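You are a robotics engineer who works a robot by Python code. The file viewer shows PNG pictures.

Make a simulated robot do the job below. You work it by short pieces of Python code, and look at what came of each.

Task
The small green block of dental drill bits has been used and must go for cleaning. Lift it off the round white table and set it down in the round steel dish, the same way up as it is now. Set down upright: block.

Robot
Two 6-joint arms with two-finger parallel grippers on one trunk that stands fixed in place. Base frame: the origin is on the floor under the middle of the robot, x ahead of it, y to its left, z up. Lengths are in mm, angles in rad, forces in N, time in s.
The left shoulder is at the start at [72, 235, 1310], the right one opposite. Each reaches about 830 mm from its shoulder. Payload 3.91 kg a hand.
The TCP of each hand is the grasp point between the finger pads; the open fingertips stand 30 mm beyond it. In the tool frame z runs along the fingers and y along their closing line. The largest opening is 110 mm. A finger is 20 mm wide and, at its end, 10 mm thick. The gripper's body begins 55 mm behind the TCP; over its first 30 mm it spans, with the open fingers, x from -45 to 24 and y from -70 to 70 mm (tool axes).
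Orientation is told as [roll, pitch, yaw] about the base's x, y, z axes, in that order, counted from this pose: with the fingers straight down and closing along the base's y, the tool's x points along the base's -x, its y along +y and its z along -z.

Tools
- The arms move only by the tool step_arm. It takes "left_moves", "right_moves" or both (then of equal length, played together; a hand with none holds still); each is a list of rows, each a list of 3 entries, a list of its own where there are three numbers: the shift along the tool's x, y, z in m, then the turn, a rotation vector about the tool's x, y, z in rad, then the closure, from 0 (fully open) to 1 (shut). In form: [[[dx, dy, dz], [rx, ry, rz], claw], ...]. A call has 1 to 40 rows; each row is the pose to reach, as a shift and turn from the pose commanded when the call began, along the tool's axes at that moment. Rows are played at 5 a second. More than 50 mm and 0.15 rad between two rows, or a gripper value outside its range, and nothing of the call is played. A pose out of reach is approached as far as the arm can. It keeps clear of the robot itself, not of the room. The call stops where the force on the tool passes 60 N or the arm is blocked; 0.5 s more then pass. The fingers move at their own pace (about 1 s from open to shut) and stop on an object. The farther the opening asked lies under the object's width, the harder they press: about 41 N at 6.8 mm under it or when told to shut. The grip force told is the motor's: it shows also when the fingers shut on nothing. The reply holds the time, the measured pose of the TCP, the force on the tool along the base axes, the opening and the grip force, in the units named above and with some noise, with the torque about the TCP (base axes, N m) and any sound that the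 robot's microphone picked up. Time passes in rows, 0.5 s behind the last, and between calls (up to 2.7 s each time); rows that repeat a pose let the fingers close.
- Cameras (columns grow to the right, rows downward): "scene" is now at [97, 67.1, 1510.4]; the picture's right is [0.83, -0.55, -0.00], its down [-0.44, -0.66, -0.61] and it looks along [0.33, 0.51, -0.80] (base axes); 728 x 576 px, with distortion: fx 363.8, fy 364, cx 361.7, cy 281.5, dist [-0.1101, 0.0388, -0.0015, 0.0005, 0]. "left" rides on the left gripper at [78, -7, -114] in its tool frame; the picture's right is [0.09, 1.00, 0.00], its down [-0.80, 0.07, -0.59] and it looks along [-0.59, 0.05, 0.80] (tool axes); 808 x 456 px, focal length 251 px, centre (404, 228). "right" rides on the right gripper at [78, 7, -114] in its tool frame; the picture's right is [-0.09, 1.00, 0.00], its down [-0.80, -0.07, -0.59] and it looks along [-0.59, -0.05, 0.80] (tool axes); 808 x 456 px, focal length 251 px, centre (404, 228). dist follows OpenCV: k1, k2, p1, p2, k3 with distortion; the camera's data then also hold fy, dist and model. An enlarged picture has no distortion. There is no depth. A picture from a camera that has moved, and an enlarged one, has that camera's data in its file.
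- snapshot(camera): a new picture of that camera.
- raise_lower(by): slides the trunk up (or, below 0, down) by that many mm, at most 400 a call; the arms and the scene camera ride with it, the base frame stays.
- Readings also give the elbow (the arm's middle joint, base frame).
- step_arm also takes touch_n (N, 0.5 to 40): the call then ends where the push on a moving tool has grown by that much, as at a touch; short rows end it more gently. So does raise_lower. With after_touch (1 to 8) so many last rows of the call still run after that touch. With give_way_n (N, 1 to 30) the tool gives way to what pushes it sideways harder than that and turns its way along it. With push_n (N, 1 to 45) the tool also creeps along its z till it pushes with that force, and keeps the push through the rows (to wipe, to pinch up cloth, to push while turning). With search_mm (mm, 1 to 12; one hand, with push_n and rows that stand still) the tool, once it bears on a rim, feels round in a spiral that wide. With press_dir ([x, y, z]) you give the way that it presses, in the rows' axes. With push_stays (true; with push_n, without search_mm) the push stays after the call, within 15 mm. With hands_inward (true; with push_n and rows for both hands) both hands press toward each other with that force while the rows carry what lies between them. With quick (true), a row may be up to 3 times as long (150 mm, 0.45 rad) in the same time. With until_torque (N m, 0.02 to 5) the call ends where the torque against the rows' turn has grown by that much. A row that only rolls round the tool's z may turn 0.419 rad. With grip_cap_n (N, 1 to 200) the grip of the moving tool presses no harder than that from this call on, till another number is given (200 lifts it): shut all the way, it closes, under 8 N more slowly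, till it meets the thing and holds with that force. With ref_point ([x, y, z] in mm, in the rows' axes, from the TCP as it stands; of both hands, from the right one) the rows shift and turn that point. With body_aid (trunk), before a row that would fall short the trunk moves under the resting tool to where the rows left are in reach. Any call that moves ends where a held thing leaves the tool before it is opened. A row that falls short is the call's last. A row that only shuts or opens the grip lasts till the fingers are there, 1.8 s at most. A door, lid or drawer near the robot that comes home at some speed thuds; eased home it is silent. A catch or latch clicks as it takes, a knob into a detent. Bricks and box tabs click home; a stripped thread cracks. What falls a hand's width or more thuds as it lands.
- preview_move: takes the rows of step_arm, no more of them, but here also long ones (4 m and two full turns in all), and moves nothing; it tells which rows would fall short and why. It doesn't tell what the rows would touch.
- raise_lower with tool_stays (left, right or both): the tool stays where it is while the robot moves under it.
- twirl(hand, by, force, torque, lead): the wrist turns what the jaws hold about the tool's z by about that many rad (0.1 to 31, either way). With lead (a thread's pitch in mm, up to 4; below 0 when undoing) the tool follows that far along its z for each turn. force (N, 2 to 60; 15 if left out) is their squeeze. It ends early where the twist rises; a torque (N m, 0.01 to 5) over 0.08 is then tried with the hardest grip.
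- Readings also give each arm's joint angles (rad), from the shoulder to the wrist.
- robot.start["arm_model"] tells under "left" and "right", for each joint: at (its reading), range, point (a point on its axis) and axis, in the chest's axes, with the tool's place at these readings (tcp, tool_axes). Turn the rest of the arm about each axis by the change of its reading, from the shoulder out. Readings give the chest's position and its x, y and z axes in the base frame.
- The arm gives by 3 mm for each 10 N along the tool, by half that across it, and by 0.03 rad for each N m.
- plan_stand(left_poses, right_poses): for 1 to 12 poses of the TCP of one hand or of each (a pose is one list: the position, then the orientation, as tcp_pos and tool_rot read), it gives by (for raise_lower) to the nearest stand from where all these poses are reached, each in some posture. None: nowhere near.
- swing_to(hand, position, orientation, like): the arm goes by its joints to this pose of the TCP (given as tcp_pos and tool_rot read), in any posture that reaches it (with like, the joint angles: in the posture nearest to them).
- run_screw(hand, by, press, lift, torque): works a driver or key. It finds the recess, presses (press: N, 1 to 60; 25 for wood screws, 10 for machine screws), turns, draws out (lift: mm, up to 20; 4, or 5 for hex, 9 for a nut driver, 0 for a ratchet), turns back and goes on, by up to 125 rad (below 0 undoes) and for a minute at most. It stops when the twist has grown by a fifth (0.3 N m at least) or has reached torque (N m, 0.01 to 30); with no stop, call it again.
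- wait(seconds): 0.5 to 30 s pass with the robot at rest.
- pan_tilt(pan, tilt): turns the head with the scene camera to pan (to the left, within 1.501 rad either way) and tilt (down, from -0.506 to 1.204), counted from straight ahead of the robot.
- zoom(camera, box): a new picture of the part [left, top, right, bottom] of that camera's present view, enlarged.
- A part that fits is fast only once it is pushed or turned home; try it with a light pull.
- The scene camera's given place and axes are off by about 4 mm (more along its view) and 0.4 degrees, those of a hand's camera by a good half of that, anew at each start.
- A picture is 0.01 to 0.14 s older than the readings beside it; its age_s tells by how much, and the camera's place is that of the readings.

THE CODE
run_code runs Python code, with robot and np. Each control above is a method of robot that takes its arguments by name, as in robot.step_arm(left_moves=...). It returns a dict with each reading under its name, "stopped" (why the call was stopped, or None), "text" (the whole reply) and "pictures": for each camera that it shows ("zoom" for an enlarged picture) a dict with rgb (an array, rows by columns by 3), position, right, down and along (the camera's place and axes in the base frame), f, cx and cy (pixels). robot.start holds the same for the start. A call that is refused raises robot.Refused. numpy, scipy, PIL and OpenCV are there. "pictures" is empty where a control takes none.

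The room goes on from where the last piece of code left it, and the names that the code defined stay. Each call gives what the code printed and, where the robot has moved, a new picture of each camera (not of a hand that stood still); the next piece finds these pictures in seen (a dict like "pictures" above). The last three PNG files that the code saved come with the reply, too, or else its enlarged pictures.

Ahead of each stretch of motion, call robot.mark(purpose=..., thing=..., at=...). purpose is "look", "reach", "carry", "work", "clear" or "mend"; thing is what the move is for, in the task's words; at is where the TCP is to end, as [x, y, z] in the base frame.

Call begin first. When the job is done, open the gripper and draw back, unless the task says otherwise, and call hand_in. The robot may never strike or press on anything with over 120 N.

Request:
begin()

```text
The code runs in /workdir/runs/start0.
clock: 0.0
left_tcp_pos: [304.1, 449.0, 1041.7]
left_tool_rot: [-0.003, -0.001, 0.0]
left_force: [-0.2, 0.5, -0.4]
left_moment: [-0.02, -0.02, -0.03]
left_finger_gap: 110.0
left_gripper_force: 0.0
left_joint angles: [-0.489, 1.794, 0.0, 2.239, 1.447, -1.051, 0.634]
left_elbow: [84.8, 578.4, 1379.5]
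right_tcp_pos: [595.5, 74.3, 1042.5]
right_tool_rot: [-0.002, 0.002, 0.0]
right_force: [-0.7, -1.0, -0.1]
right_moment: [-0.03, -0.01, 0.01]
right_finger_gap: 109.8
right_gripper_force: 0.1
right_joint angles: [1.047, -0.38, 0.0, 0.955, -0.093, -1.953, 0.504]
right_elbow: [349.4, -65.0, 1145.4]
trunk travel left (down, up): [-803.0, 137.0]
chest position: [4.8, 4.3, 1308.6]
chest axes: [[1.0, -0.0002, -0.0035], [0.0002, 1.0, -0.0029], [0.0035, 0.0029, 1.0]]
head pan, tilt: [0.984, 0.915]
at 0 s; pictures: scene, right, left
```

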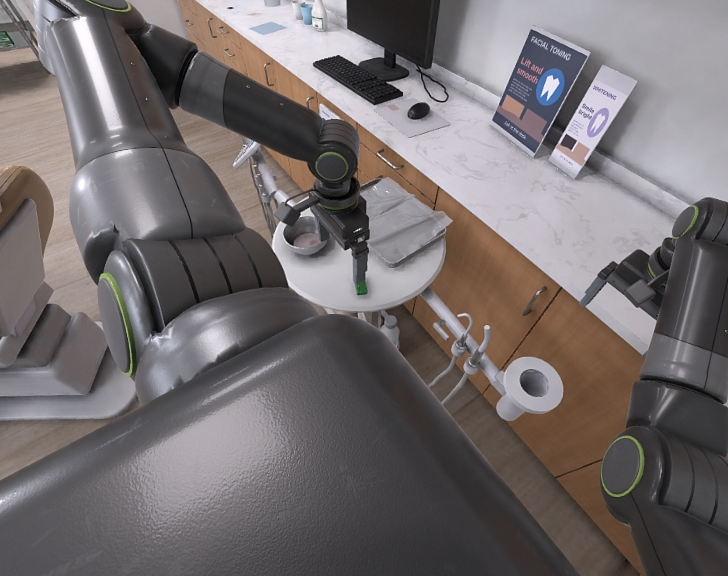

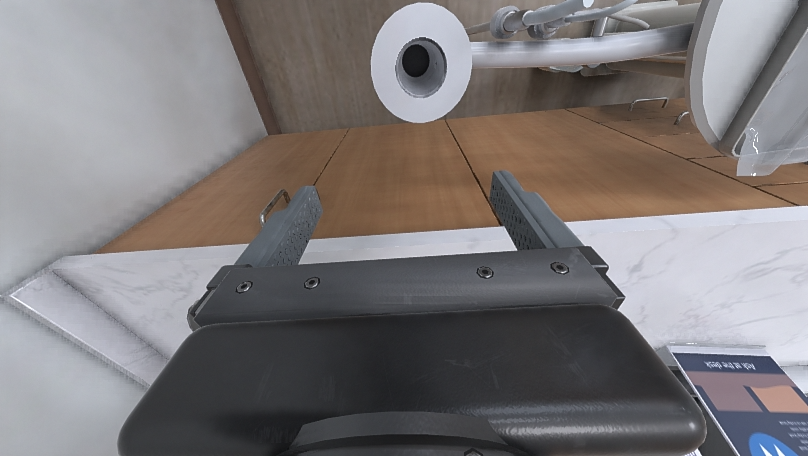

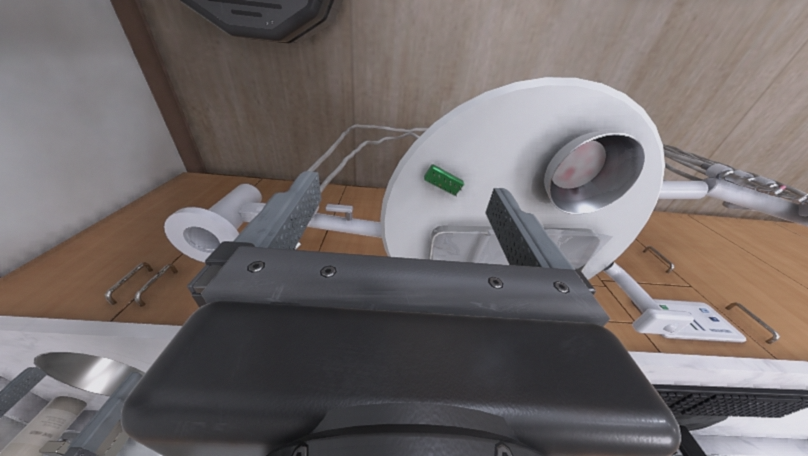

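```python
from PIL import Image
S=robot.start
print(S.keys())
for k,p in S['pictures'].items():
    print(k,{a:(b if a!='rgb' else b.shape) for a,b in p.items()})
z1=robot.zoom(camera='scene',box=[330,255,400,315])
z2=robot.zoom(camera='left',box=[405,150,485,210])
z3=robot.zoom(camera='left',box=[525,115,665,225])
for z in (z1,z2,z3):
    print(z['text']); print({a:(b if a!='rgb' else b.shape) for a,b in z['pictures']['zoom'].items()})
```

```text
dict_keys(['stopped', 'text', 'clock', 'left_tcp_pos', 'left_tool_rot', 'left_force', 'left_moment', 'left_finger_gap', 'left_gripper_force', 'left_joint angles', 'left_elbow', 'right_tcp_pos', 'right_tool_rot', 'right_force', 'right_moment', 'right_finger_gap', 'right_gripper_force', 'right_joint angles', 'right_elbow', 'trunk travel left (down, up)', 'chest position', 'chest axes', 'head pan, tilt', 'pictures', 'arm_model'])
scene {'position': array([  97. ,   67.1, 1510.4]), 'right': array([ 0.8327, -0.5537, -0.0013]), 'down': array([-0.441 , -0.6618, -0.6063]), 'along': array([ 0.3348,  0.5055, -0.7952]), 'f': 363.8, 'cx': 361.7, 'cy': 281.5, 'fy': 364.0, 'dist': array([-0.1101,  0.0388, -0.0015,  0.0005,  0.    ]), 'model': 'radial', 'age_s': 0.071, 'rgb': (576, 728, 3)}
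right {'position': array([ 518.3,   81.8, 1157.5]), 'right': array([ 0.0897,  0.996 , -0.0017]), 'down': array([ 0.8017, -0.0712,  0.5935]), 'along': array([ 0.591 , -0.0546, -0.8048]), 'f': 250.9, 'cx': 404.0, 'cy': 228.0, 'age_s': 0.087, 'rgb': (456, 808, 3)}
left {'position': array([ 225.8,  443.9, 1157.6]), 'right': array([-0.0886,  0.996 , -0.0012]), 'down': array([0.8011, 0.072 , 0.5943]), 'along': array([ 0.5919,  0.0518, -0.8043]), 'f': 250.9, 'cx': 404.0, 'cy': 228.0, 'age_s': 0.085, 'rgb': (456, 808, 3)}
9.56 times; it has an f, cx and cy of its own
{'position': array([  97. ,   67.1, 1510.4]), 'right': array([ 0.8327, -0.5537, -0.0013]), 'down': array([-0.441 , -0.6618, -0.6063]), 'along': array([ 0.3348,  0.5055, -0.7952]), 'f': 3479.2, 'cx': 332.4, 'cy': 253.3, 'age_s': 0.071, 'rgb': (575, 728, 3)}
7.60 times; it has an f, cx and cy of its own
{'position': array([ 225.8,  443.9, 1157.6]), 'right': array([-0.0886,  0.996 , -0.0012]), 'down': array([0.8011, 0.072 , 0.5943]), 'along': array([ 0.5919,  0.0518, -0.8043]), 'f': 1906.8, 'cx': 92.4, 'cy': 592.8, 'age_s': 0.085, 'rgb': (456, 808, 3)}
4.15 times; it has an f, cx and cy of its own
{'position': array([ 225.8,  443.9, 1157.6]), 'right': array([-0.0886,  0.996 , -0.0012]), 'down': array([0.8011, 0.072 , 0.5943]), 'along': array([ 0.5919,  0.0518, -0.8043]), 'f': 1040.1, 'cx': -387.8, 'cy': 468.4, 'age_s': 0.085, 'rgb': (456, 808, 3)}
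at 0 s; pictures: 002_zoom.png, 003_zoom.png, 004_zoom.png
```

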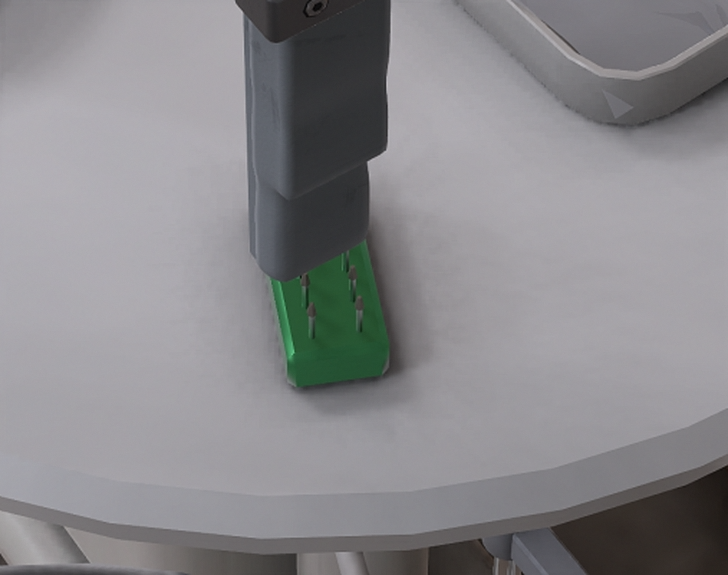

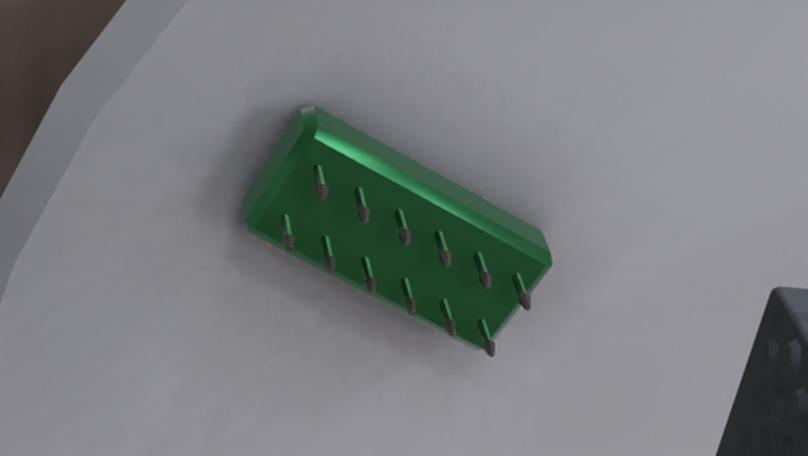

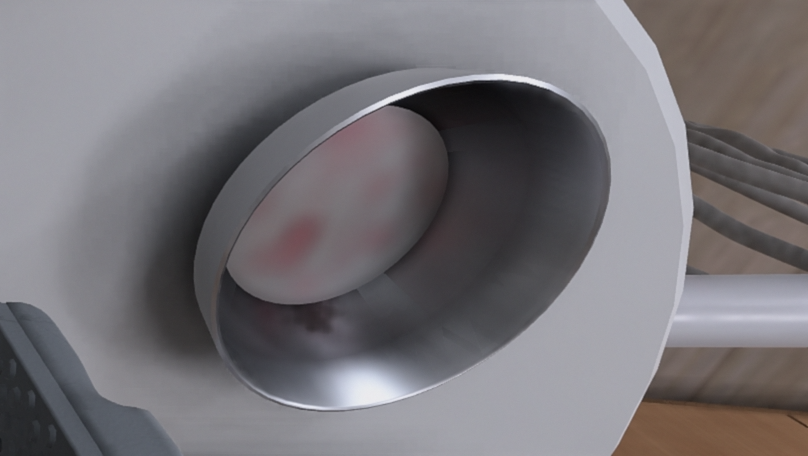

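```python
z4=robot.zoom(camera='scene',box=[265,195,350,270])
z5=robot.zoom(camera='scene',box=[255,160,465,325])
z6=robot.zoom(camera='left',box=[370,65,680,290])
for z in (z4,z5,z6):
    print(z['text']); print({a:(b if a!='rgb' else b.shape) for a,b in z['pictures']['zoom'].items()})
```

```text
7.56 times; it has an f, cx and cy of its own
{'position': array([  97. ,   67.1, 1510.4]), 'right': array([ 0.8327, -0.5537, -0.0013]), 'down': array([-0.441 , -0.6618, -0.6063]), 'along': array([ 0.3348,  0.5055, -0.7952]), 'f': 2749.5, 'cx': 778.6, 'cy': 661.8, 'age_s': 0.071, 'rgb': (575, 728, 3)}
3.40 times; it has an f, cx and cy of its own
{'position': array([  97. ,   67.1, 1510.4]), 'right': array([ 0.8327, -0.5537, -0.0013]), 'down': array([-0.441 , -0.6618, -0.6063]), 'along': array([ 0.3348,  0.5055, -0.7952]), 'f': 1236.6, 'cx': 370.2, 'cy': 422.8, 'age_s': 0.071, 'rgb': (575, 728, 3)}
2.03 times; it has an f, cx and cy of its own
{'position': array([ 225.8,  443.9, 1157.6]), 'right': array([-0.0886,  0.996 , -0.0012]), 'down': array([0.8011, 0.072 , 0.5943]), 'along': array([ 0.5919,  0.0518, -0.8043]), 'f': 508.5, 'cx': 158.8, 'cy': 330.3, 'age_s': 0.085, 'rgb': (456, 808, 3)}
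at 0 s; pictures: 005_zoom.png, 006_zoom.png, 007_zoom.png
```

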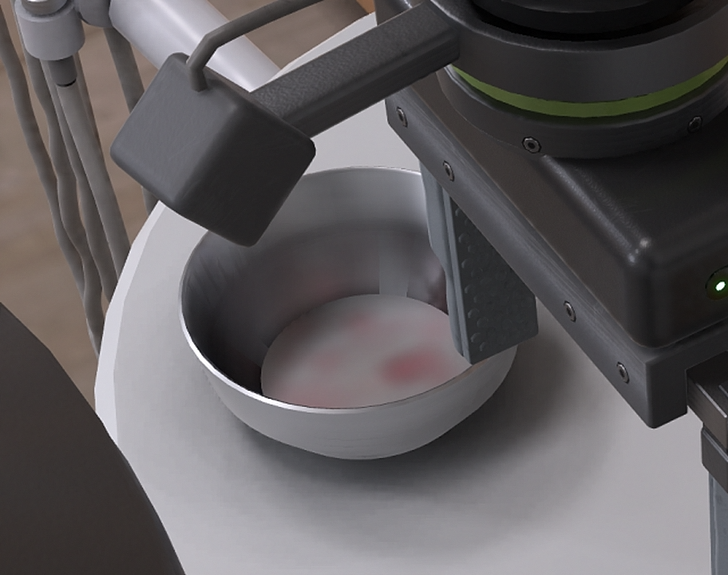

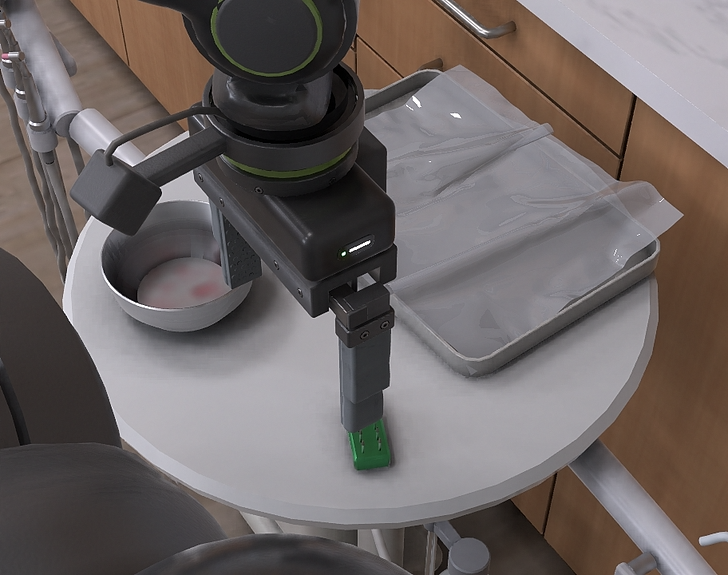

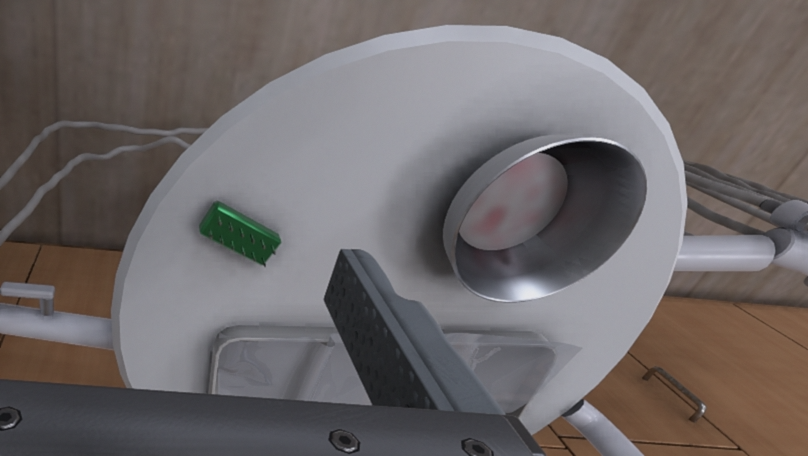

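```python
def P(z): return z['pictures']['zoom']
def ray(p,u,v):
    d=p['along']+p['right']*(u-p['cx'])/p['f']+p['down']*(v-p['cy'])/p.get('fy',p['f'])
    return np.array(p['position'],float),d/np.linalg.norm(d)
def tri(*obs):
    A=np.zeros((3,3));b=np.zeros(3);R=[]
    for p,u,v in obs:
        o,d=ray(p,u,v);M=np.eye(3)-np.outer(d,d);A+=M;b+=M@o;R.append((o,M))
    X=np.linalg.solve(A,b)
    return X.round(1),[round(float(np.linalg.norm(M@(X-o))),1) for o,M in R]
def onz(p,u,v,z):
    o,d=ray(p,u,v);return o+d*(z-o[2])/d[2]
def proj(p,X):
    d=np.array(X)-p['position'];w=d@p['along']
    return np.array([p['cx']+p['f']*(d@p['right'])/w,p['cy']+p['f']*(d@p['down'])/w]).T
for n,a,b in [('b1 base',(312,338),(318,167)),('b1 tip',(312,303),(323,200)),('b2 base',(360,331),(286,216)),('b2 tip',(360,296),(290,250)),('b3base',(306,306),(359,189)),('b4 base',(353,301),(327,238)),('b4 tip',(352,265),(332,271))]:
    print(n,tri((P(z1),*a),(P(z2),*b)))
print('spot',tri((P(z4),408,367),(P(z3),297,240)))
from scipy.optimize import least_squares
def fitcirc(obs,x0):
    def res(x):
        r=[]
        for p,pts in obs:
            for u,v in pts:
                X=onz(p,u,v,x[2]);r.append(np.hypot(X[0]-x[0],X[1]-x[1])-x[3])
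        return r
    s=least_squares(res,x0);return s.x.round(1),np.round(s.fun,1)
rim3=[(216,310),(232,245),(290,166),(390,100),(500,76),(575,103),(610,175),(580,265),(500,348),(420,391),(330,410),(250,388)]
rim4=[(181,300),(200,357),(260,397),(340,412),(420,397),(470,371),(200,240),(330,170),(400,169)]
print('rim',fitcirc([(P(z3),rim3),(P(z4),rim4)],[300,660,880,60]))
fl3=[(228,268),(255,295),(300,304),(350,292),(400,259),(435,210),(448,165),(435,125),(400,107)]
fl4=[(261,375),(275,338),(320,305),(380,294),(430,303)]
print('floor',fitcirc([(P(z3),fl3),(P(z4),fl4)],[300,660,840,40]))
```

```text
b1 base (array([380.7, 503.3, 793.8]), [1.2, 1.2])
b1 tip (array([380.5, 502.8, 809.8]), [1.3, 1.3])
b2 base (array([392.1, 498.4, 793.8]), [1.2, 1.2])
b2 tip (array([391.7, 497.8, 810. ]), [1.4, 1.4])
b3base (array([384.7, 512.4, 794.2]), [1.1, 1.1])
b4 base (array([396.2, 507.7, 793.4]), [1.4, 1.4])
b4 tip (array([395.3, 506.8, 810.4]), [1.4, 1.4])
spot (array([376.6, 738.2, 758.7]), [1.6, 1.6])
rim (array([363. , 743.3, 807.1,  64. ]), array([-1. , -1.3, -1.1, -0.8,  0.3,  0.7,  2.6,  3.4,  3.3,  2.6,  2.3,
        1.4, -1.3,  0.6,  0.7,  1.4,  0.5, -0.3, -2.1, -5.6, -6.1]))
floor (array([383.9, 790.3, 701.3,  48. ]), array([ 0.1,  0.2,  1. ,  1.5,  1. , -0.8, -0.3,  0.1, -0.7, -0.2,  1.4,
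        1.1, -1.2, -3.2]))
at 0 s; pictures: none, as the robot has not moved
```

```python
print('bottom corner',tri((P(z1),293,385),(P(z2),308,106)))
print('bottom corner2',tri((P(z1),386,372),(P(z2),243,200)))
for zt in (793.5,):
    c=[onz(P(z2),u,v,zt) for u,v in [(317,137),(545,264),(484,349),(254,228)]]
    print(np.round(c,1))
    bs=[onz(P(z2),u,v,zt) for u,v in [(318,167),(359,189),(400,210),(440,232),(479,254),(517,275),(286,216),(327,238),(366,258),(405,280),(444,300),(482,321)]]
    print(np.round(bs,1),np.mean(bs,0))
    bs=np.array(bs);d=(bs[5]-bs[0]+bs[11]-bs[6])/2;print(d,np.degrees(np.arctan2(d[1],d[0])))
z7=robot.zoom(camera='right',box=[660,0,808,190])
z8=robot.zoom(camera='left',box=[415,158,475,202])
print({a:(b if a!='rgb' else b.shape) for a,b in P(z7).items()})
print({a:(b if a!='rgb' else b.shape) for a,b in P(z8).items()})
print(S['arm_model']['left'])
```

```text
bottom corner (array([373.3, 501.3, 780.9]), [1.0, 1.0])
bottom corner2 (array([394.6, 490.5, 782.6]), [0.9, 0.9])
[[375.8 502.3 793.5]
 [399.5 554.6 793.5]
 [420.7 546.1 793.5]
 [396.8 492.5 793.5]]
[[382.2 503.6 793.5]
 [386.2 512.7 793.5]
 [390.1 521.9 793.5]
 [394.2 531.2 793.5]
 [398.5 540.3 793.5]
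 [402.5 549.3 793.5]
 [393.5 498.7 793.5]
 [397.7 507.9 793.5]
 [401.5 516.8 793.5]
 [405.8 526.  793.5]
 [409.7 535.1 793.5]
 [414.  544.2 793.5]] [397.99181772 523.97628892 793.5       ]
[20.42116197 45.6454455   0.        ] 65.89689625692853
{'position': array([ 518.3,   81.8, 1157.5]), 'right': array([ 0.0897,  0.996 , -0.0017]), 'down': array([ 0.8017, -0.0712,  0.5935]), 'along': array([ 0.591 , -0.0546, -0.8048]), 'f': 602.2, 'cx': -161.6, 'cy': 547.2, 'age_s': 0.087, 'rgb': (456, 808, 3)}
{'position': array([ 225.8,  443.9, 1157.6]), 'right': array([-0.0886,  0.996 , -0.0012]), 'down': array([0.8011, 0.072 , 0.5943]), 'along': array([ 0.5919,  0.0518, -0.8043]), 'f': 2600.2, 'cx': -20.9, 'cy': 725.5, 'age_s': 0.085, 'rgb': (456, 808, 3)}
{'at': [-0.48852, 1.7949, 0.0, 2.23856, 1.44635, -1.04999, 0.63286], 'range': [[-1.15192, 2.96706], [-0.40143, 2.56563], [0.0, 0.0], [0.03491, 2.51327], [-2.86234, 2.86234], [-2.00713, 2.00713], [-3.00197, 3.00197]], 'point': [[75.4, 161.3, 0.9], [67.3, 230.8, 3.1], [65.9, 333.0, 27.0], [80.4, 573.9, 73.8], [156.4, 543.2, 25.8], [294.9, 442.5, -71.9], [295.3, 442.8, -126.9]], 'axis': [[0.0009, -0.9682, -0.2502], [0.8846, 0.1174, -0.4513], [0.0, 0.0, 0.0], [-0.4661, 0.1958, -0.8628], [-0.7027, 0.5106, 0.4955], [-0.5912, -0.8065, -0.0073], [-0.0062, -0.0045, 1.0]], 'slides': [False, False, False, False, False, False, False], 'tcp': [296.1, 443.4, -261.9], 'tool_axes': [[-1.0, -0.0002, -0.0062], [-0.0003, 1.0, 0.0045], [0.0062, 0.0045, -1.0]]}
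at 0 s; pictures: 008_zoom.png, 009_zoom.png
```

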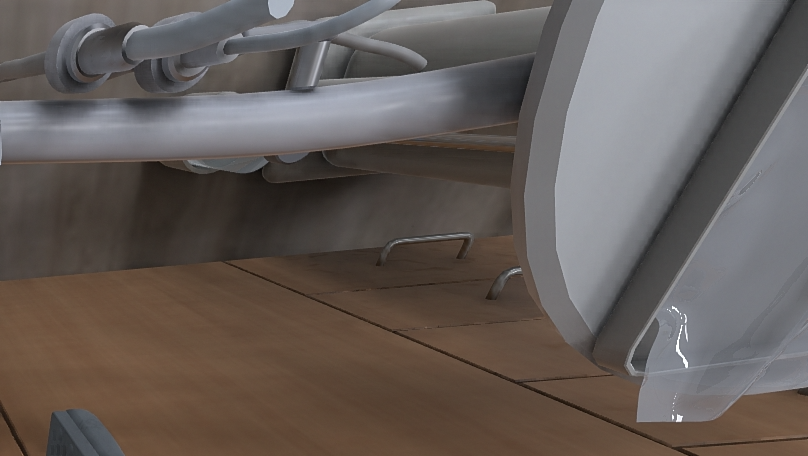

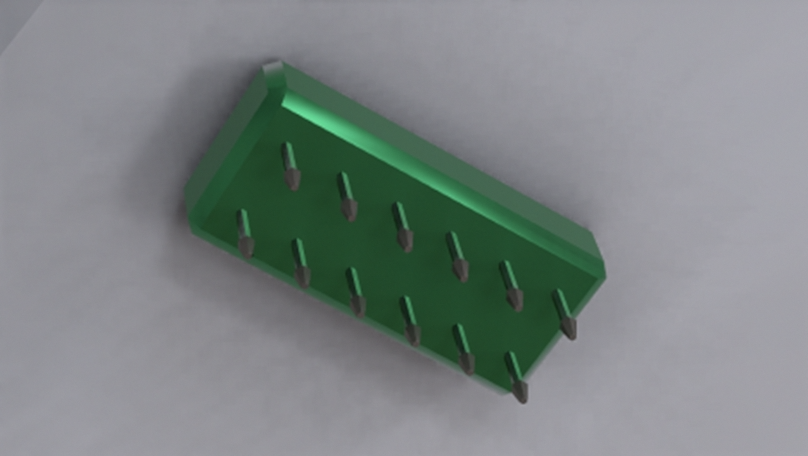

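```python
def fit2(p,pts,z):
    X=np.array([onz(p,u,v,z)[:2] for u,v in pts])
    s=least_squares(lambda x:np.hypot(*(X-x[:2]).T)-x[2],[*X.mean(0),50]);return s.x.round(1),np.abs(s.fun).max().round(1)
for z in (778,782,790):
    print('floor',z,fit2(P(z3),fl3,z),fit2(P(z4),fl4,z))
for z in (815,825,830,835,840):
    print('rim',z,fit2(P(z3),rim3,z),fit2(P(z4),rim4,z))
tb5=[(66,290),(75,250),(122,420),(180,465),(260,497),(350,510),(440,500),(520,471),(580,428),(630,370),(650,300)]
tb6=[(120,340),(130,270),(160,200),(200,152),(260,103),(330,65),(400,46),(470,40),(540,49),(600,75),(650,125),(680,195),(672,270)]
tb7=[(600,5),(566,100),(555,185),(557,250),(572,302)]
print(fitcirc([(P(z5),tb5),(P(z6),tb6),(P(z7),tb7)],[480,650,780,200]))
yaw=np.radians(66)
for y in (yaw,yaw-np.pi, yaw-np.pi/2):
  print(y,robot.plan_stand(left_poses=[[398,524,900,0,0,y],[398,524,812,0,0,y],[358,725,900,0,0,y],[358,725,812,0,0,y]])['text'])
```

```text
floor 778 (array([358. , 732.4,  39.9]), np.float64(0.9)) (array([355. , 726.9,  39.3]), np.float64(0.4))
floor 782 (array([356.6, 729.4,  39.5]), np.float64(0.9)) (array([353.6, 723.3,  39. ]), np.float64(0.4))
floor 790 (array([353.8, 723.3,  38.7]), np.float64(0.9)) (array([350.8, 716.1,  38.6]), np.float64(0.4))
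rim 815 (array([360.7, 738.7,  63.6]), np.float64(0.5)) (array([357.4, 733.4,  61. ]), np.float64(0.6))
rim 825 (array([356.8, 730.1,  61.8]), np.float64(0.5)) (array([353.6, 723.8,  60.2]), np.float64(0.6))
rim 830 (array([354.8, 725.8,  60.8]), np.float64(0.5)) (array([351.7, 719. ,  59.7]), np.float64(0.6))
rim 835 (array([352.9, 721.5,  59.9]), np.float64(0.5)) (array([349.9, 714.2,  59.3]), np.float64(0.6))
rim 840 (array([350.9, 717.2,  59. ]), np.float64(0.5)) (array([348. , 709.4,  58.8]), np.float64(0.6))
(array([483.8, 666.9, 785.3, 234.8]), array([ 2.1,  0.7,  0.5,  1.5,  1.9,  2.8,  1.6,  0.3, -2.2, -0.2,  0.5,
        0.9, -1.9,  0.4, -0. , -0.1,  0.4, -1.1, -2. , -2.4, -2.8, -3.5,
        0.6,  3.4,  0.1,  1.1, -0.8, -1. , -0.9]))
1.1519173063162575 by: -200.0
-1.9896753472735356 by: -200.0
-0.418879020478639 by: -200.0
at 0 s; pictures: scene
```

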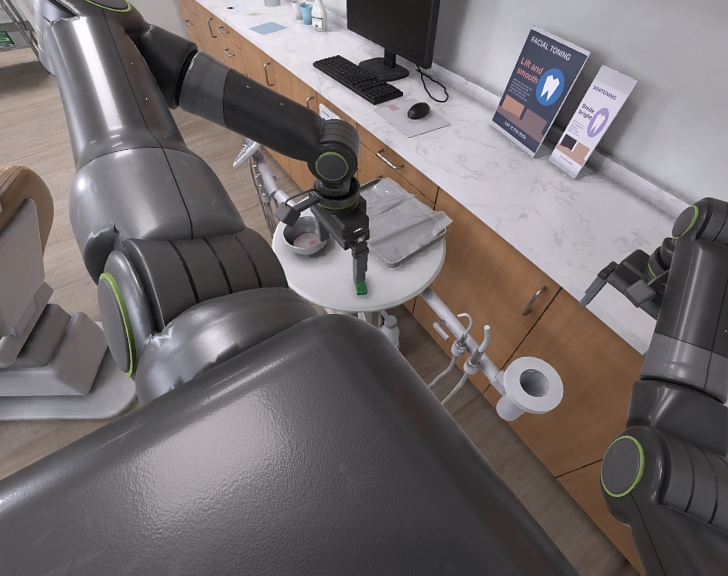

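```python
import cv2
from scipy.spatial.transform import Rotation as Rot
def und(p,u,v):
    K=np.array([[p['f'],0,p['cx']],[0,p['fy'],p['cy']],[0,0,1]])
    return cv2.undistortPoints(np.array([[[u,v]]],float),K,np.array(p['dist']),P=K)[0,0]
sc=S['pictures']['scene'];rc=S['pictures']['right'];lc=S['pictures']['left']
print('cup holder',tri((sc,*und(sc,534,382)),(rc,421,67),(lc,201,238)))
for z in (800,850,880,900,920):
    print(z,onz(rc,400,232,z).round(),onz(rc,790,207,z).round(),onz(sc,*und(sc,560,287),z).round(),onz(sc,*und(sc,440,187),z).round(),onz(lc,100,321,z).round())
am=S['arm_model']['left']
C=np.array(S['chest position']);CA=np.array(S['chest axes']).T
def fk(q,dz=0,am=am):
    R=np.eye(3);t=np.zeros(3);pts=[]
    for i in range(7):
        a=np.array(am['axis'][i]);p=np.array(am['point'][i])
        pts.append(R@p+t)
        Ri=Rot.from_rotvec(a*(q[i]-am['at'][i])).as_matrix()
        t=t+R@(p-Ri@p);R=R@Ri
    W=lambda x:C+[0,0,dz]+CA@x
    return W(R@np.array(am['tcp'])+t),CA@R@np.array(am['tool_axes']).T,[W(p) for p in pts]
R0=np.diag([-1.,1,-1])
def Rt(rpy): return Rot.from_euler('xyz',rpy).as_matrix()@R0
def ik(pos,rpy,q0,dz=0):
    idx=[0,1,3,4,5,6];rg=np.array(am['range'])[idx]
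    def full(x):
        q=np.zeros(7);q[idx]=x;return q
    def r(x):
        p,R,_=fk(full(x),dz);return np.r_[p-pos,300*Rot.from_matrix(R@Rt(rpy).T).as_rotvec()]
    s=least_squares(r,np.array(q0)[idx],bounds=(rg[:,0],rg[:,1]));return full(s.x),np.linalg.norm(s.fun)
print(fk(am['at'])[:2])
for dz in (0,-50,-100,-130,-160,-200):
    q=am['at'];print('dz',dz)
    for pos,y in [([350,490,1000+dz/2],yaw/2),([398,524,900],yaw),([398,524,812],yaw),([356,728,890],yaw),([356,728,812],yaw)]:
        q,e=ik(np.array(pos),[0,0,y],q,dz);print('  ',pos,q.round(2),round(e,1),fk(q,dz)[2][3].round())
```

```text
cup holder (array([544.3, 100.2, 802.5]), [2.3, 1.5, 1.4])
800 [789.  50. 800.] [794. 701. 800.] [799. 229. 800.] [802. 691. 800.] [ 837. -249.  800.]
850 [751.  54. 850.] [756. 614. 850.] [749. 218. 850.] [753. 647. 850.] [ 752. -152.  850.]
880 [728.  57. 880.] [733. 562. 880.] [720. 211. 880.] [723. 620. 880.] [701. -94. 880.]
900 [713.  59. 900.] [717. 528. 900.] [700. 206. 900.] [703. 603. 900.] [666. -55. 900.]
920 [698.  60. 920.] [702. 493. 920.] [680. 202. 920.] [683. 585. 920.] [632. -16. 920.]
(array([ 300.07203,  446.88127, 1044.37779]), array([[-1.00002174e+00, -8.42500000e-05,  2.70090000e-03],
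       [-1.79800000e-05,  1.00001311e+00,  1.59876000e-03],
       [-2.69942000e-03,  1.60105000e-03, -1.00003475e+00]]))
dz 0
   [350, 490, 1000.0] [-0.15  1.26  0.    1.97  1.23 -1.56  0.92] 0.0 [  70.  569. 1201.]
   [398, 524, 900] [ 0.02  0.91  0.    1.58  0.91 -1.6   1.16] 0.0 [ 108.  511. 1094.]
   [398, 524, 812] [ 0.05  0.74  0.    1.34  0.74 -1.45  1.01] 0.0 [ 117.  471. 1051.]
   [356, 728, 890] [ 0.17  1.08  0.    0.78  1.1  -1.36  0.5 ] 0.0 [ 144.  542. 1150.]
   [356, 728, 812] [ 0.43  0.93  0.    0.23  0.96 -1.14  0.2 ] 0.0 [ 220.  508. 1134.]
dz -50
   [350, 490, 975.0] [-0.15  1.36  0.    1.99  1.32 -1.52  0.95] 0.0 [  74.  578. 1185.]
   [398, 524, 900] [ 0.03  1.02  0.    1.67  1.03 -1.65  1.25] 0.0 [ 108.  534. 1077.]
   [398, 524, 812] [ 0.03  0.83  0.    1.49  0.83 -1.54  1.1 ] 0.0 [ 110.  494. 1023.]
   [356, 728, 890] [ 0.11  1.18  0.    0.93  1.19 -1.43  0.58] 0.0 [ 125.  558. 1129.]
   [356, 728, 812] [ 0.22  1.03  0.    0.66  1.05 -1.3   0.43] 0.0 [ 159.  532. 1088.]
dz -100
   [350, 490, 950.0] [-0.17  1.48  0.    2.01  1.42 -1.46  0.98] 0.0 [  77.  584. 1175.]
   [398, 524, 900] [ 0.04  1.15  0.    1.74  1.16 -1.68  1.32] 0.0 [ 110.  554. 1066.]
   [398, 524, 812] [ 0.02  0.94  0.    1.6   0.94 -1.61  1.18] 0.0 [ 107.  517. 1002.]
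   [356, 728, 890] [ 0.07  1.28  0.    1.02  1.29 -1.48  0.64] 0.0 [ 113.  571. 1112.]
   [356, 728, 812] [ 0.14  1.12  0.    0.85  1.14 -1.39  0.54] 0.0 [ 135.  550. 1062.]
dz -130
   [350, 490, 935.0] [-0.19  1.56  0.    2.02  1.48 -1.41  0.99] 0.0 [  80.  586. 1173.]
   [398, 524, 900] [ 0.05  1.23  0.    1.77  1.24 -1.69  1.36] 0.0 [ 112.  565. 1062.]
   [398, 524, 812] [ 0.03  1.    0.    1.66  1.01 -1.64  1.23] 0.0 [108. 531. 991.]
   [356, 728, 890] [ 0.05  1.35  0.    1.06  1.35 -1.51  0.67] 0.0 [ 109.  577. 1103.]
   [356, 728, 812] [ 0.11  1.18  0.    0.93  1.2  -1.43  0.59] 0.0 [ 125.  559. 1050.]
dz -160
   [350, 490, 920.0] [-0.22  1.66  0.    2.03  1.56 -1.33  0.99] 0.0 [  84.  585. 1178.]
   [398, 524, 900] [ 0.07  1.31  0.    1.8   1.33 -1.69  1.39] 0.0 [ 113.  573. 1059.]
   [398, 524, 812] [ 0.03  1.08  0.    1.71  1.08 -1.67  1.28] 0.0 [109. 544. 984.]
   [356, 728, 890] [ 0.03  1.41  0.    1.09  1.42 -1.53  0.69] 0.0 [ 106.  581. 1095.]
   [356, 728, 812] [ 0.08  1.25  0.    0.99  1.25 -1.46  0.62] 0.0 [ 117.  567. 1039.]
dz -200
   [350, 490, 900.0] [-0.33  1.87  0.    2.02  1.71 -1.15  0.97] 2.3 [  99.  572. 1205.]
   [398, 524, 900] [-0.73  2.32  0.    1.77  2.26 -0.73  1.14] 0.0 [ 195.  505. 1297.]
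   [398, 524, 812] [-1.12  2.54  0.    1.69  2.74 -0.4   0.77] 0.0 [ 281.  468. 1262.]
   [356, 728, 890] [-1.15  2.23  0.    1.06  2.81 -0.94  0.29] 2.1 [ 198.  536. 1235.]
   [356, 728, 812] [-1.15  2.18  0.    1.26  2.71 -0.69  0.37] 45.3 [ 184.  543. 1230.]
at 0 s; pictures: none, as the robot has not moved
```

```python
def rows_from(cur,poses):
    p0=np.array(cur['left_tcp_pos']);Rc=Rt(cur['left_tool_rot']);out=[]
    for p,R,c in poses:
        out.append([(Rc.T@(np.array(p)-p0)/1000).tolist(),Rot.from_matrix(Rc.T@R).as_rotvec().tolist(),float(c)])
    return out
def ease(n):
    t=np.arange(1,n+1)/n;return t*t*(3-2*t)
def line(cur,pos,rpy,c0,c1,n):
    p0=np.array(cur['left_tcp_pos']);Rc=Rt(cur['left_tool_rot']);rv=Rot.from_matrix(Rc.T@Rt(rpy)).as_rotvec()
    return rows_from(cur,[(p0+s*(np.array(pos)-p0),Rc@Rot.from_rotvec(rv*s).as_matrix(),c0+s*(c1-c0)) for s in ease(n)])
robot.mark(purpose='reach',thing='green block of drill bits',at=[398,524,870])
r=robot.raise_lower(by=-70);print(r['text'])
rows=line(r,[398,524,870],[0,0,yaw],0,0.5,13)
pv=robot.preview_move(left_moves=rows);print(pv['text'])
```

```text
clock: 1.4
left_tcp_pos: [303.8, 448.7, 972.1]
left_tool_rot: [-0.003, 0.001, 0.0]
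left_force: [0.3, -0.1, 0.2]
left_moment: [0.0, 0.01, -0.01]
left_finger_gap: 110.0
left_gripper_force: 0.1
left_joint angles: [-0.49, 1.799, 0.0, 2.238, 1.45, -1.047, 0.632]
left_elbow: [86.8, 580.0, 1313.7]
right_tcp_pos: [595.2, 74.0, 974.5]
right_tool_rot: [-0.002, 0.002, -0.002]
right_force: [-0.3, -1.0, 0.5]
right_moment: [0.0, -0.01, -0.01]
right_finger_gap: 109.8
right_gripper_force: 0.1
right_joint angles: [1.051, -0.38, 0.0, 0.955, -0.091, -1.955, 0.506]
right_elbow: [352.0, -63.3, 1075.9]
trunk travel left (down, up): [-733.0, 207.0]
chest position: [4.8, 3.2, 1238.2]
chest axes: [[1.0, -0.0001, -0.0037], [0.0001, 1.0, -0.0025], [0.0037, 0.0025, 1.0]]
head pan, tilt: [0.984, 0.915]
every row is in reach
at 1 s; pictures: scene, right, left
```

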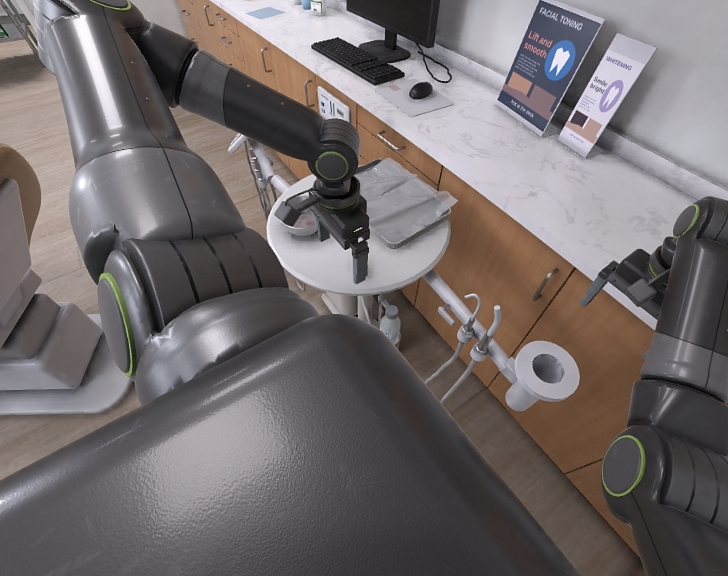

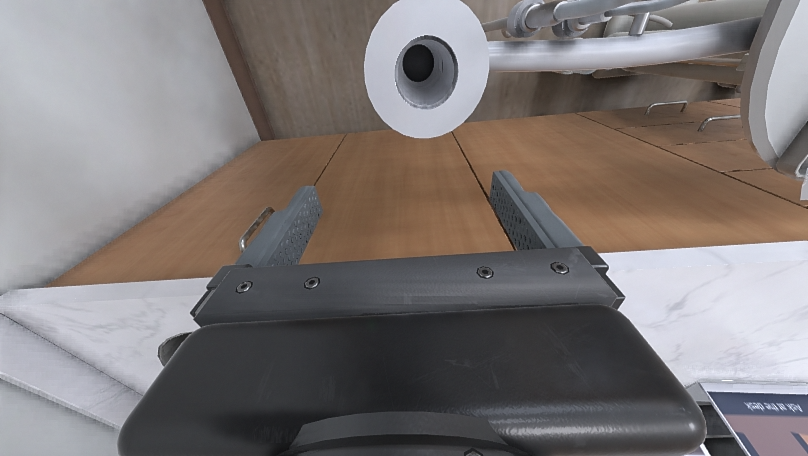

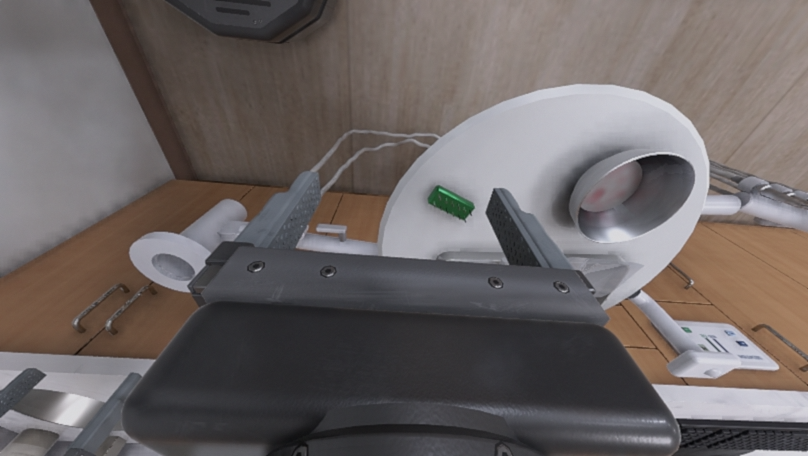

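```python
z9=robot.zoom(camera='left',box=[555,135,710,255])
r=robot.step_arm(left_moves=rows);print(r['text'])
lp=robot.snapshot(camera='left')['pictures']['left']
u,v=proj(lp,[398,524,793]);print(u,v)
z10=robot.zoom(camera='left',box=[int(u-80),int(v-55),int(u+80),int(v+55)])
bsx=[proj(P(z10),b).round() for b in bs];print(bsx)
```

```text
clock: 4.5
left_tcp_pos: [396.8, 526.0, 869.6]
left_tool_rot: [0.003, 0.001, 1.149]
left_force: [0.4, -0.1, 0.3]
left_moment: [-0.02, 0.05, 0.03]
left_finger_gap: 56.0
left_gripper_force: 0.1
left_joint angles: [0.012, 1.018, 0.0, 1.676, 1.019, -1.637, 1.243]
left_elbow: [102.2, 533.4, 1055.3]
right_tcp_pos: [594.0, 74.7, 973.0]
right_tool_rot: [-0.002, 0.002, 0.0]
right_force: [-0.8, -0.2, -0.3]
right_moment: [-0.02, 0.0, 0.0]
right_finger_gap: 109.8
right_gripper_force: 0.1
right_joint angles: [1.049, -0.38, 0.0, 0.955, -0.093, -1.955, 0.504]
right_elbow: [352.2, -61.4, 1075.2]
left joints allow a turn about the tool's z of: [4.189, -1.745]
trunk travel left (down, up): [-733.0, 207.0]
chest position: [4.9, 3.7, 1238.2]
chest axes: [[1.0, 0.0, -0.0038], [0.0, 1.0, -0.0029], [0.0038, 0.0029, 1.0]]
head pan, tilt: [0.984, 0.915]
400.33439789979974 159.54686053567997
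[array([451.,  99.]), array([445., 155.]), array([441., 208.]), array([436., 259.]), array([430., 306.]), array([425., 350.]), array([382.,  93.]), array([378., 151.]), array([375., 202.]), array([371., 253.]), array([369., 300.]), array([365., 345.])]
at 4 s; pictures: scene, left, 017_zoom.png, 020_zoom.png
```

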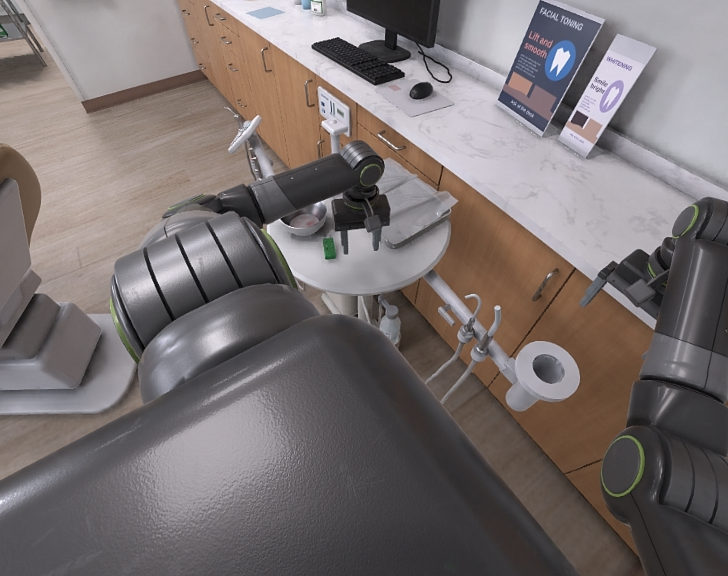

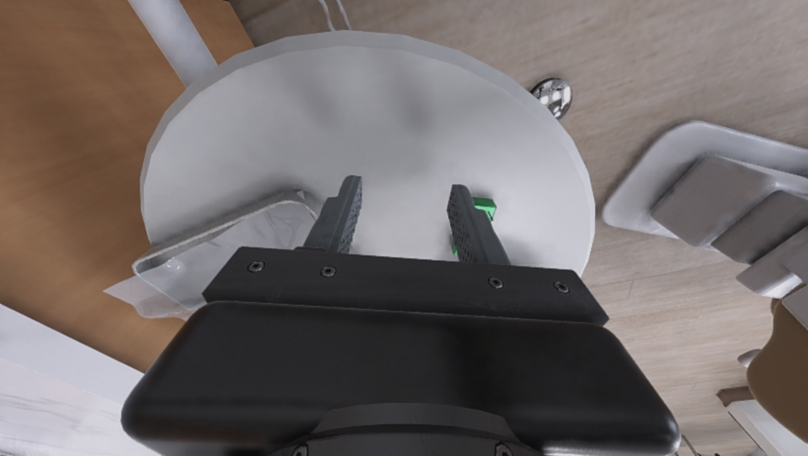

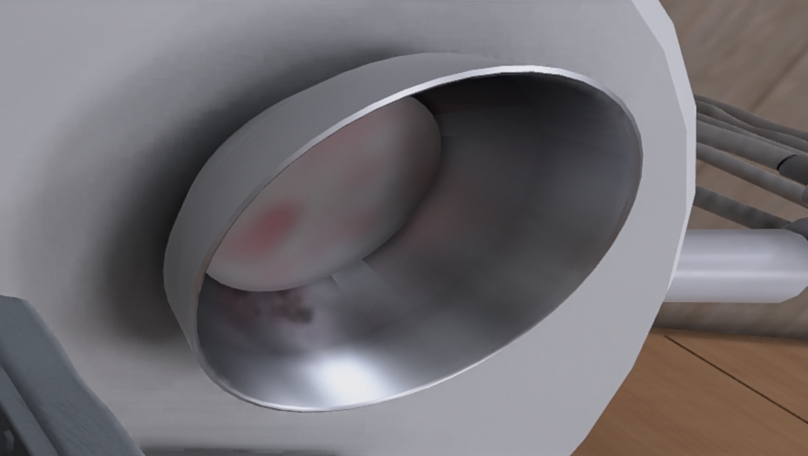

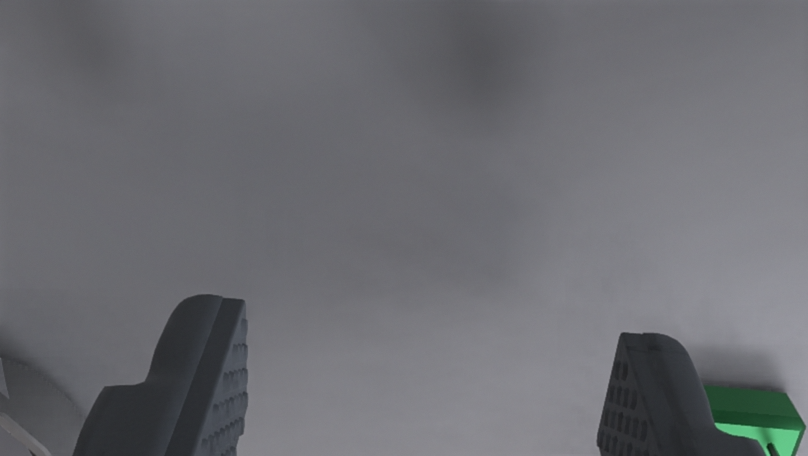

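```python
z11=robot.zoom(camera='scene',box=[300,222,360,272])
z12=robot.zoom(camera='left',box=[430,180,530,270])
z13=robot.zoom(camera='scene',box=[255,140,465,305])
for z in (z11,z12,z13):
    print({a:(b if a!='rgb' else b.shape) for a,b in P(z).items()})
print(proj(P(z13),[398,524,793]))
```

```text
{'position': array([  97.2,   67. , 1440.4]), 'right': array([ 0.8329, -0.5535, -0.0016]), 'down': array([-0.441 , -0.6619, -0.6061]), 'along': array([ 0.3345,  0.5055, -0.7953]), 'f': 4151.3, 'cx': 727.9, 'cy': 682.6, 'age_s': 0.091, 'rgb': (575, 728, 3)}
{'position': array([371.4, 453.8, 986.7]), 'right': array([-0.946 ,  0.3242,  0.0027]), 'down': array([0.2623, 0.7605, 0.5939]), 'along': array([ 0.1906,  0.5626, -0.8045]), 'f': 1271.2, 'cx': 18.9, 'cy': 243.2, 'age_s': 0.071, 'rgb': (456, 808, 3)}
{'position': array([  97.2,   67. , 1440.4]), 'right': array([ 0.8329, -0.5535, -0.0016]), 'down': array([-0.441 , -0.6619, -0.6061]), 'along': array([ 0.3345,  0.5055, -0.7953]), 'f': 1231.5, 'cx': 370.1, 'cy': 492.1, 'age_s': 0.091, 'rgb': (575, 728, 3)}
[368.09624626 429.90446394]
at 4 s; pictures: 022_zoom.png, 023_zoom.png, 024_zoom.png
```

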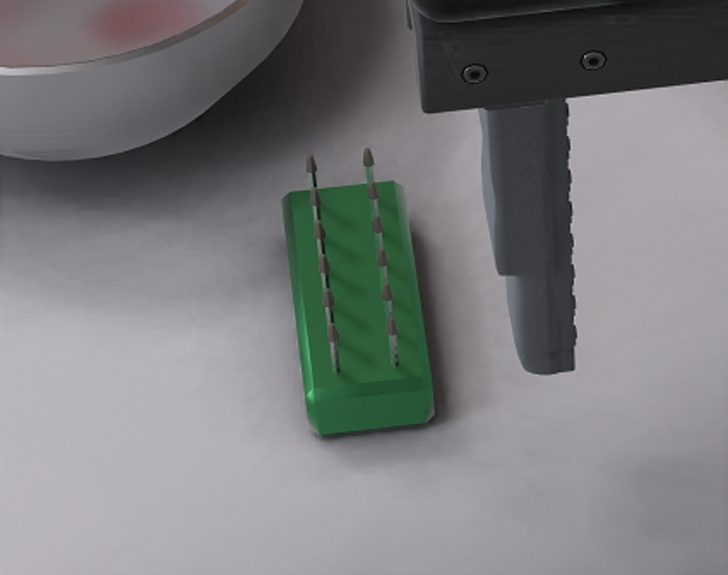

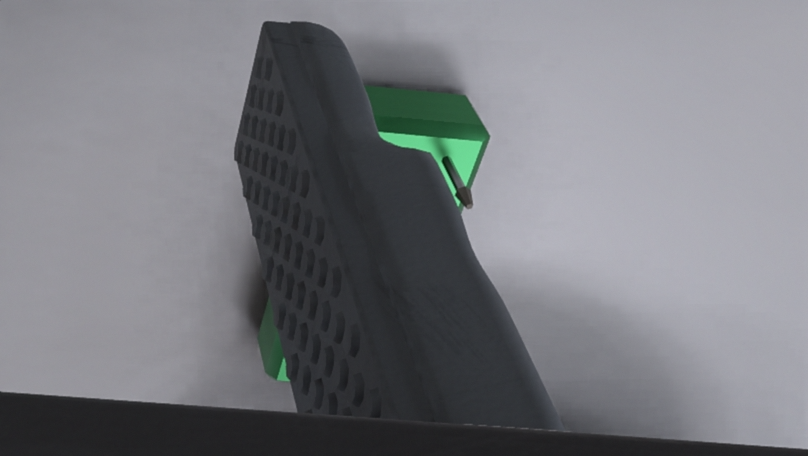

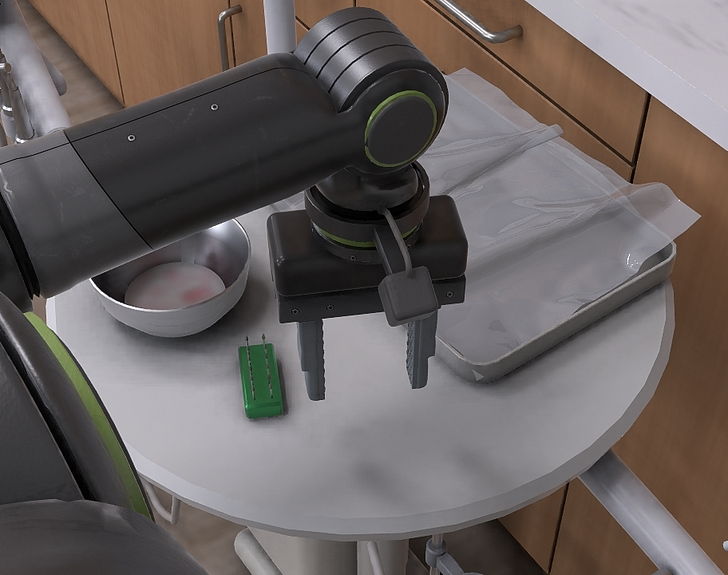

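```python
print('base',tri((P(z11),336,372),(P(z12),446,159)))
print('tip',tri((P(z11),333,324),(P(z12),470,207)))
print('bottom',tri((P(z11),321,435),(P(z12),464,95)))
print('top corner',tri((P(z11),314,389),(P(z12),483,141)))
print('far top corner',tri((P(z11),394,182),(P(z12),277,380)))
tips=[(333,324),(328,289),(323,254),(319,220),(314,187),(310,155),(392,317),(387,283),(382,248),(377,214),(372,181),(367,149)]
for zt in (807,810,813):
    T=np.array([onz(P(z11),u,v,zt) for u,v in tips]);d=(T[5]-T[0]+T[11]-T[6])/2
    print(zt,T.mean(0).round(1),T[0].round(1),np.linalg.norm(d),np.degrees(np.arctan2(d[1],d[0])), onz(P(z12),470,207,zt).round(1))
rim13=[(92,283),(110,300),(150,310),(200,305),(235,283),(250,250),(240,222)]
print(fit2(P(z13),rim13,827))
print('spot',onz(P(z13),198,295,782),onz(P(z4),408,367,782))
rim9=[(197,320),(208,265),(260,190),(340,124),(430,84),(520,68),(600,90),(641,155),(615,240),(540,320),(440,381),(320,411),(240,397)]
print(fitcirc([(P(z3),rim3),(P(z9),rim9)],[356,728,827,60]))
```

```text
base (array([341.2, 582.5, 807.8]), [2.5, 2.5])
tip (array([341.4, 581.3, 823.4]), [2.4, 2.4])
bottom (array([334.6, 579.5, 795.3]), [2.6, 2.6])
top corner (array([335.1, 580.8, 808.1]), [2.5, 2.5])
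far top corner (array([377.3, 618.1, 812.2]), [2.4, 2.4])
807 [363.1 611.5 807. ] [347.4 591.7 807. ] 48.8656696122192 65.43328984691259 [338.  597.5 807. ]
810 [361.8 608.9 810. ] [346.2 589.2 810. ] 48.63422501348754 65.43328984691261 [338.5 595.1 810. ]
813 [360.6 606.4 813. ] [345.  586.7 813. ] 48.40278041475587 65.43328984691261 [339.1 592.7 813. ]
(array([353.9, 723.7,  60.9]), np.float64(0.8))
spot [369.47937584 716.64364603 782.        ] [366.24777753 716.74735057 782.        ]
(array([352.7, 720.9, 835.6,  59.8]), array([-0.5, -0.3,  0.1,  0. ,  0.2, -0.4,  0.2,  0.2, -0.1, -0.5,  0. ,
        0.4, -0.9, -0.2,  0.1,  0.9,  0.3,  0.1, -0.8, -0.2,  0.3, -0.2,
        0.2,  0.4,  0.5]))
at 4 s; pictures: none, as the robot has not moved
```

```python
z14=robot.zoom(camera='left',box=[125,20,615,300])
z15=robot.zoom(camera='scene',box=[330,215,395,265])
z16=robot.zoom(camera='left',box=[320,165,490,265])
for z in (z14,z15,z16):
    print({a:(b if a!='rgb' else b.shape) for a,b in P(z).items()})
cur=r
Rc=Rt(r['left_tool_rot']);p0=np.array(r['left_tcp_pos'])
for x in (10,-10):
  for y in (28,-28):
    X=p0+Rc@[x,y,30];print(x,y,proj(P(z15),X).round(1),proj(P(z16),X).round(1))
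```

```text
{'position': array([371.4, 453.8, 986.7]), 'right': array([-0.946 ,  0.3242,  0.0027]), 'down': array([0.2623, 0.7605, 0.5939]), 'along': array([ 0.1906,  0.5626, -0.8045]), 'f': 408.6, 'cx': 459.4, 'cy': 338.7, 'age_s': 0.071, 'rgb': (456, 808, 3)}
{'position': array([  97.2,   67. , 1440.4]), 'right': array([ 0.8329, -0.5535, -0.0016]), 'down': array([-0.441 , -0.6619, -0.6061]), 'along': array([ 0.3345,  0.5055, -0.7953]), 'f': 4060.0, 'cx': 354.9, 'cy': 751.3, 'age_s': 0.091, 'rgb': (575, 728, 3)}
{'position': array([371.4, 453.8, 986.7]), 'right': array([-0.946 ,  0.3242,  0.0027]), 'down': array([0.2623, 0.7605, 0.5939]), 'along': array([ 0.1906,  0.5626, -0.8045]), 'f': 1144.1, 'cx': 399.4, 'cy': 287.3, 'age_s': 0.071, 'rgb': (456, 808, 3)}
10 28 [204.8 445.8] [599.5  59.4]
10 -28 [483.8 411.4] [195.3  24.7]
-10 28 [190.6 372. ] [573.4 182.2]
-10 -28 [465.7 338.7] [197.2 152.1]
at 4 s; pictures: 025_zoom.png, 026_zoom.png, 027_zoom.png
```

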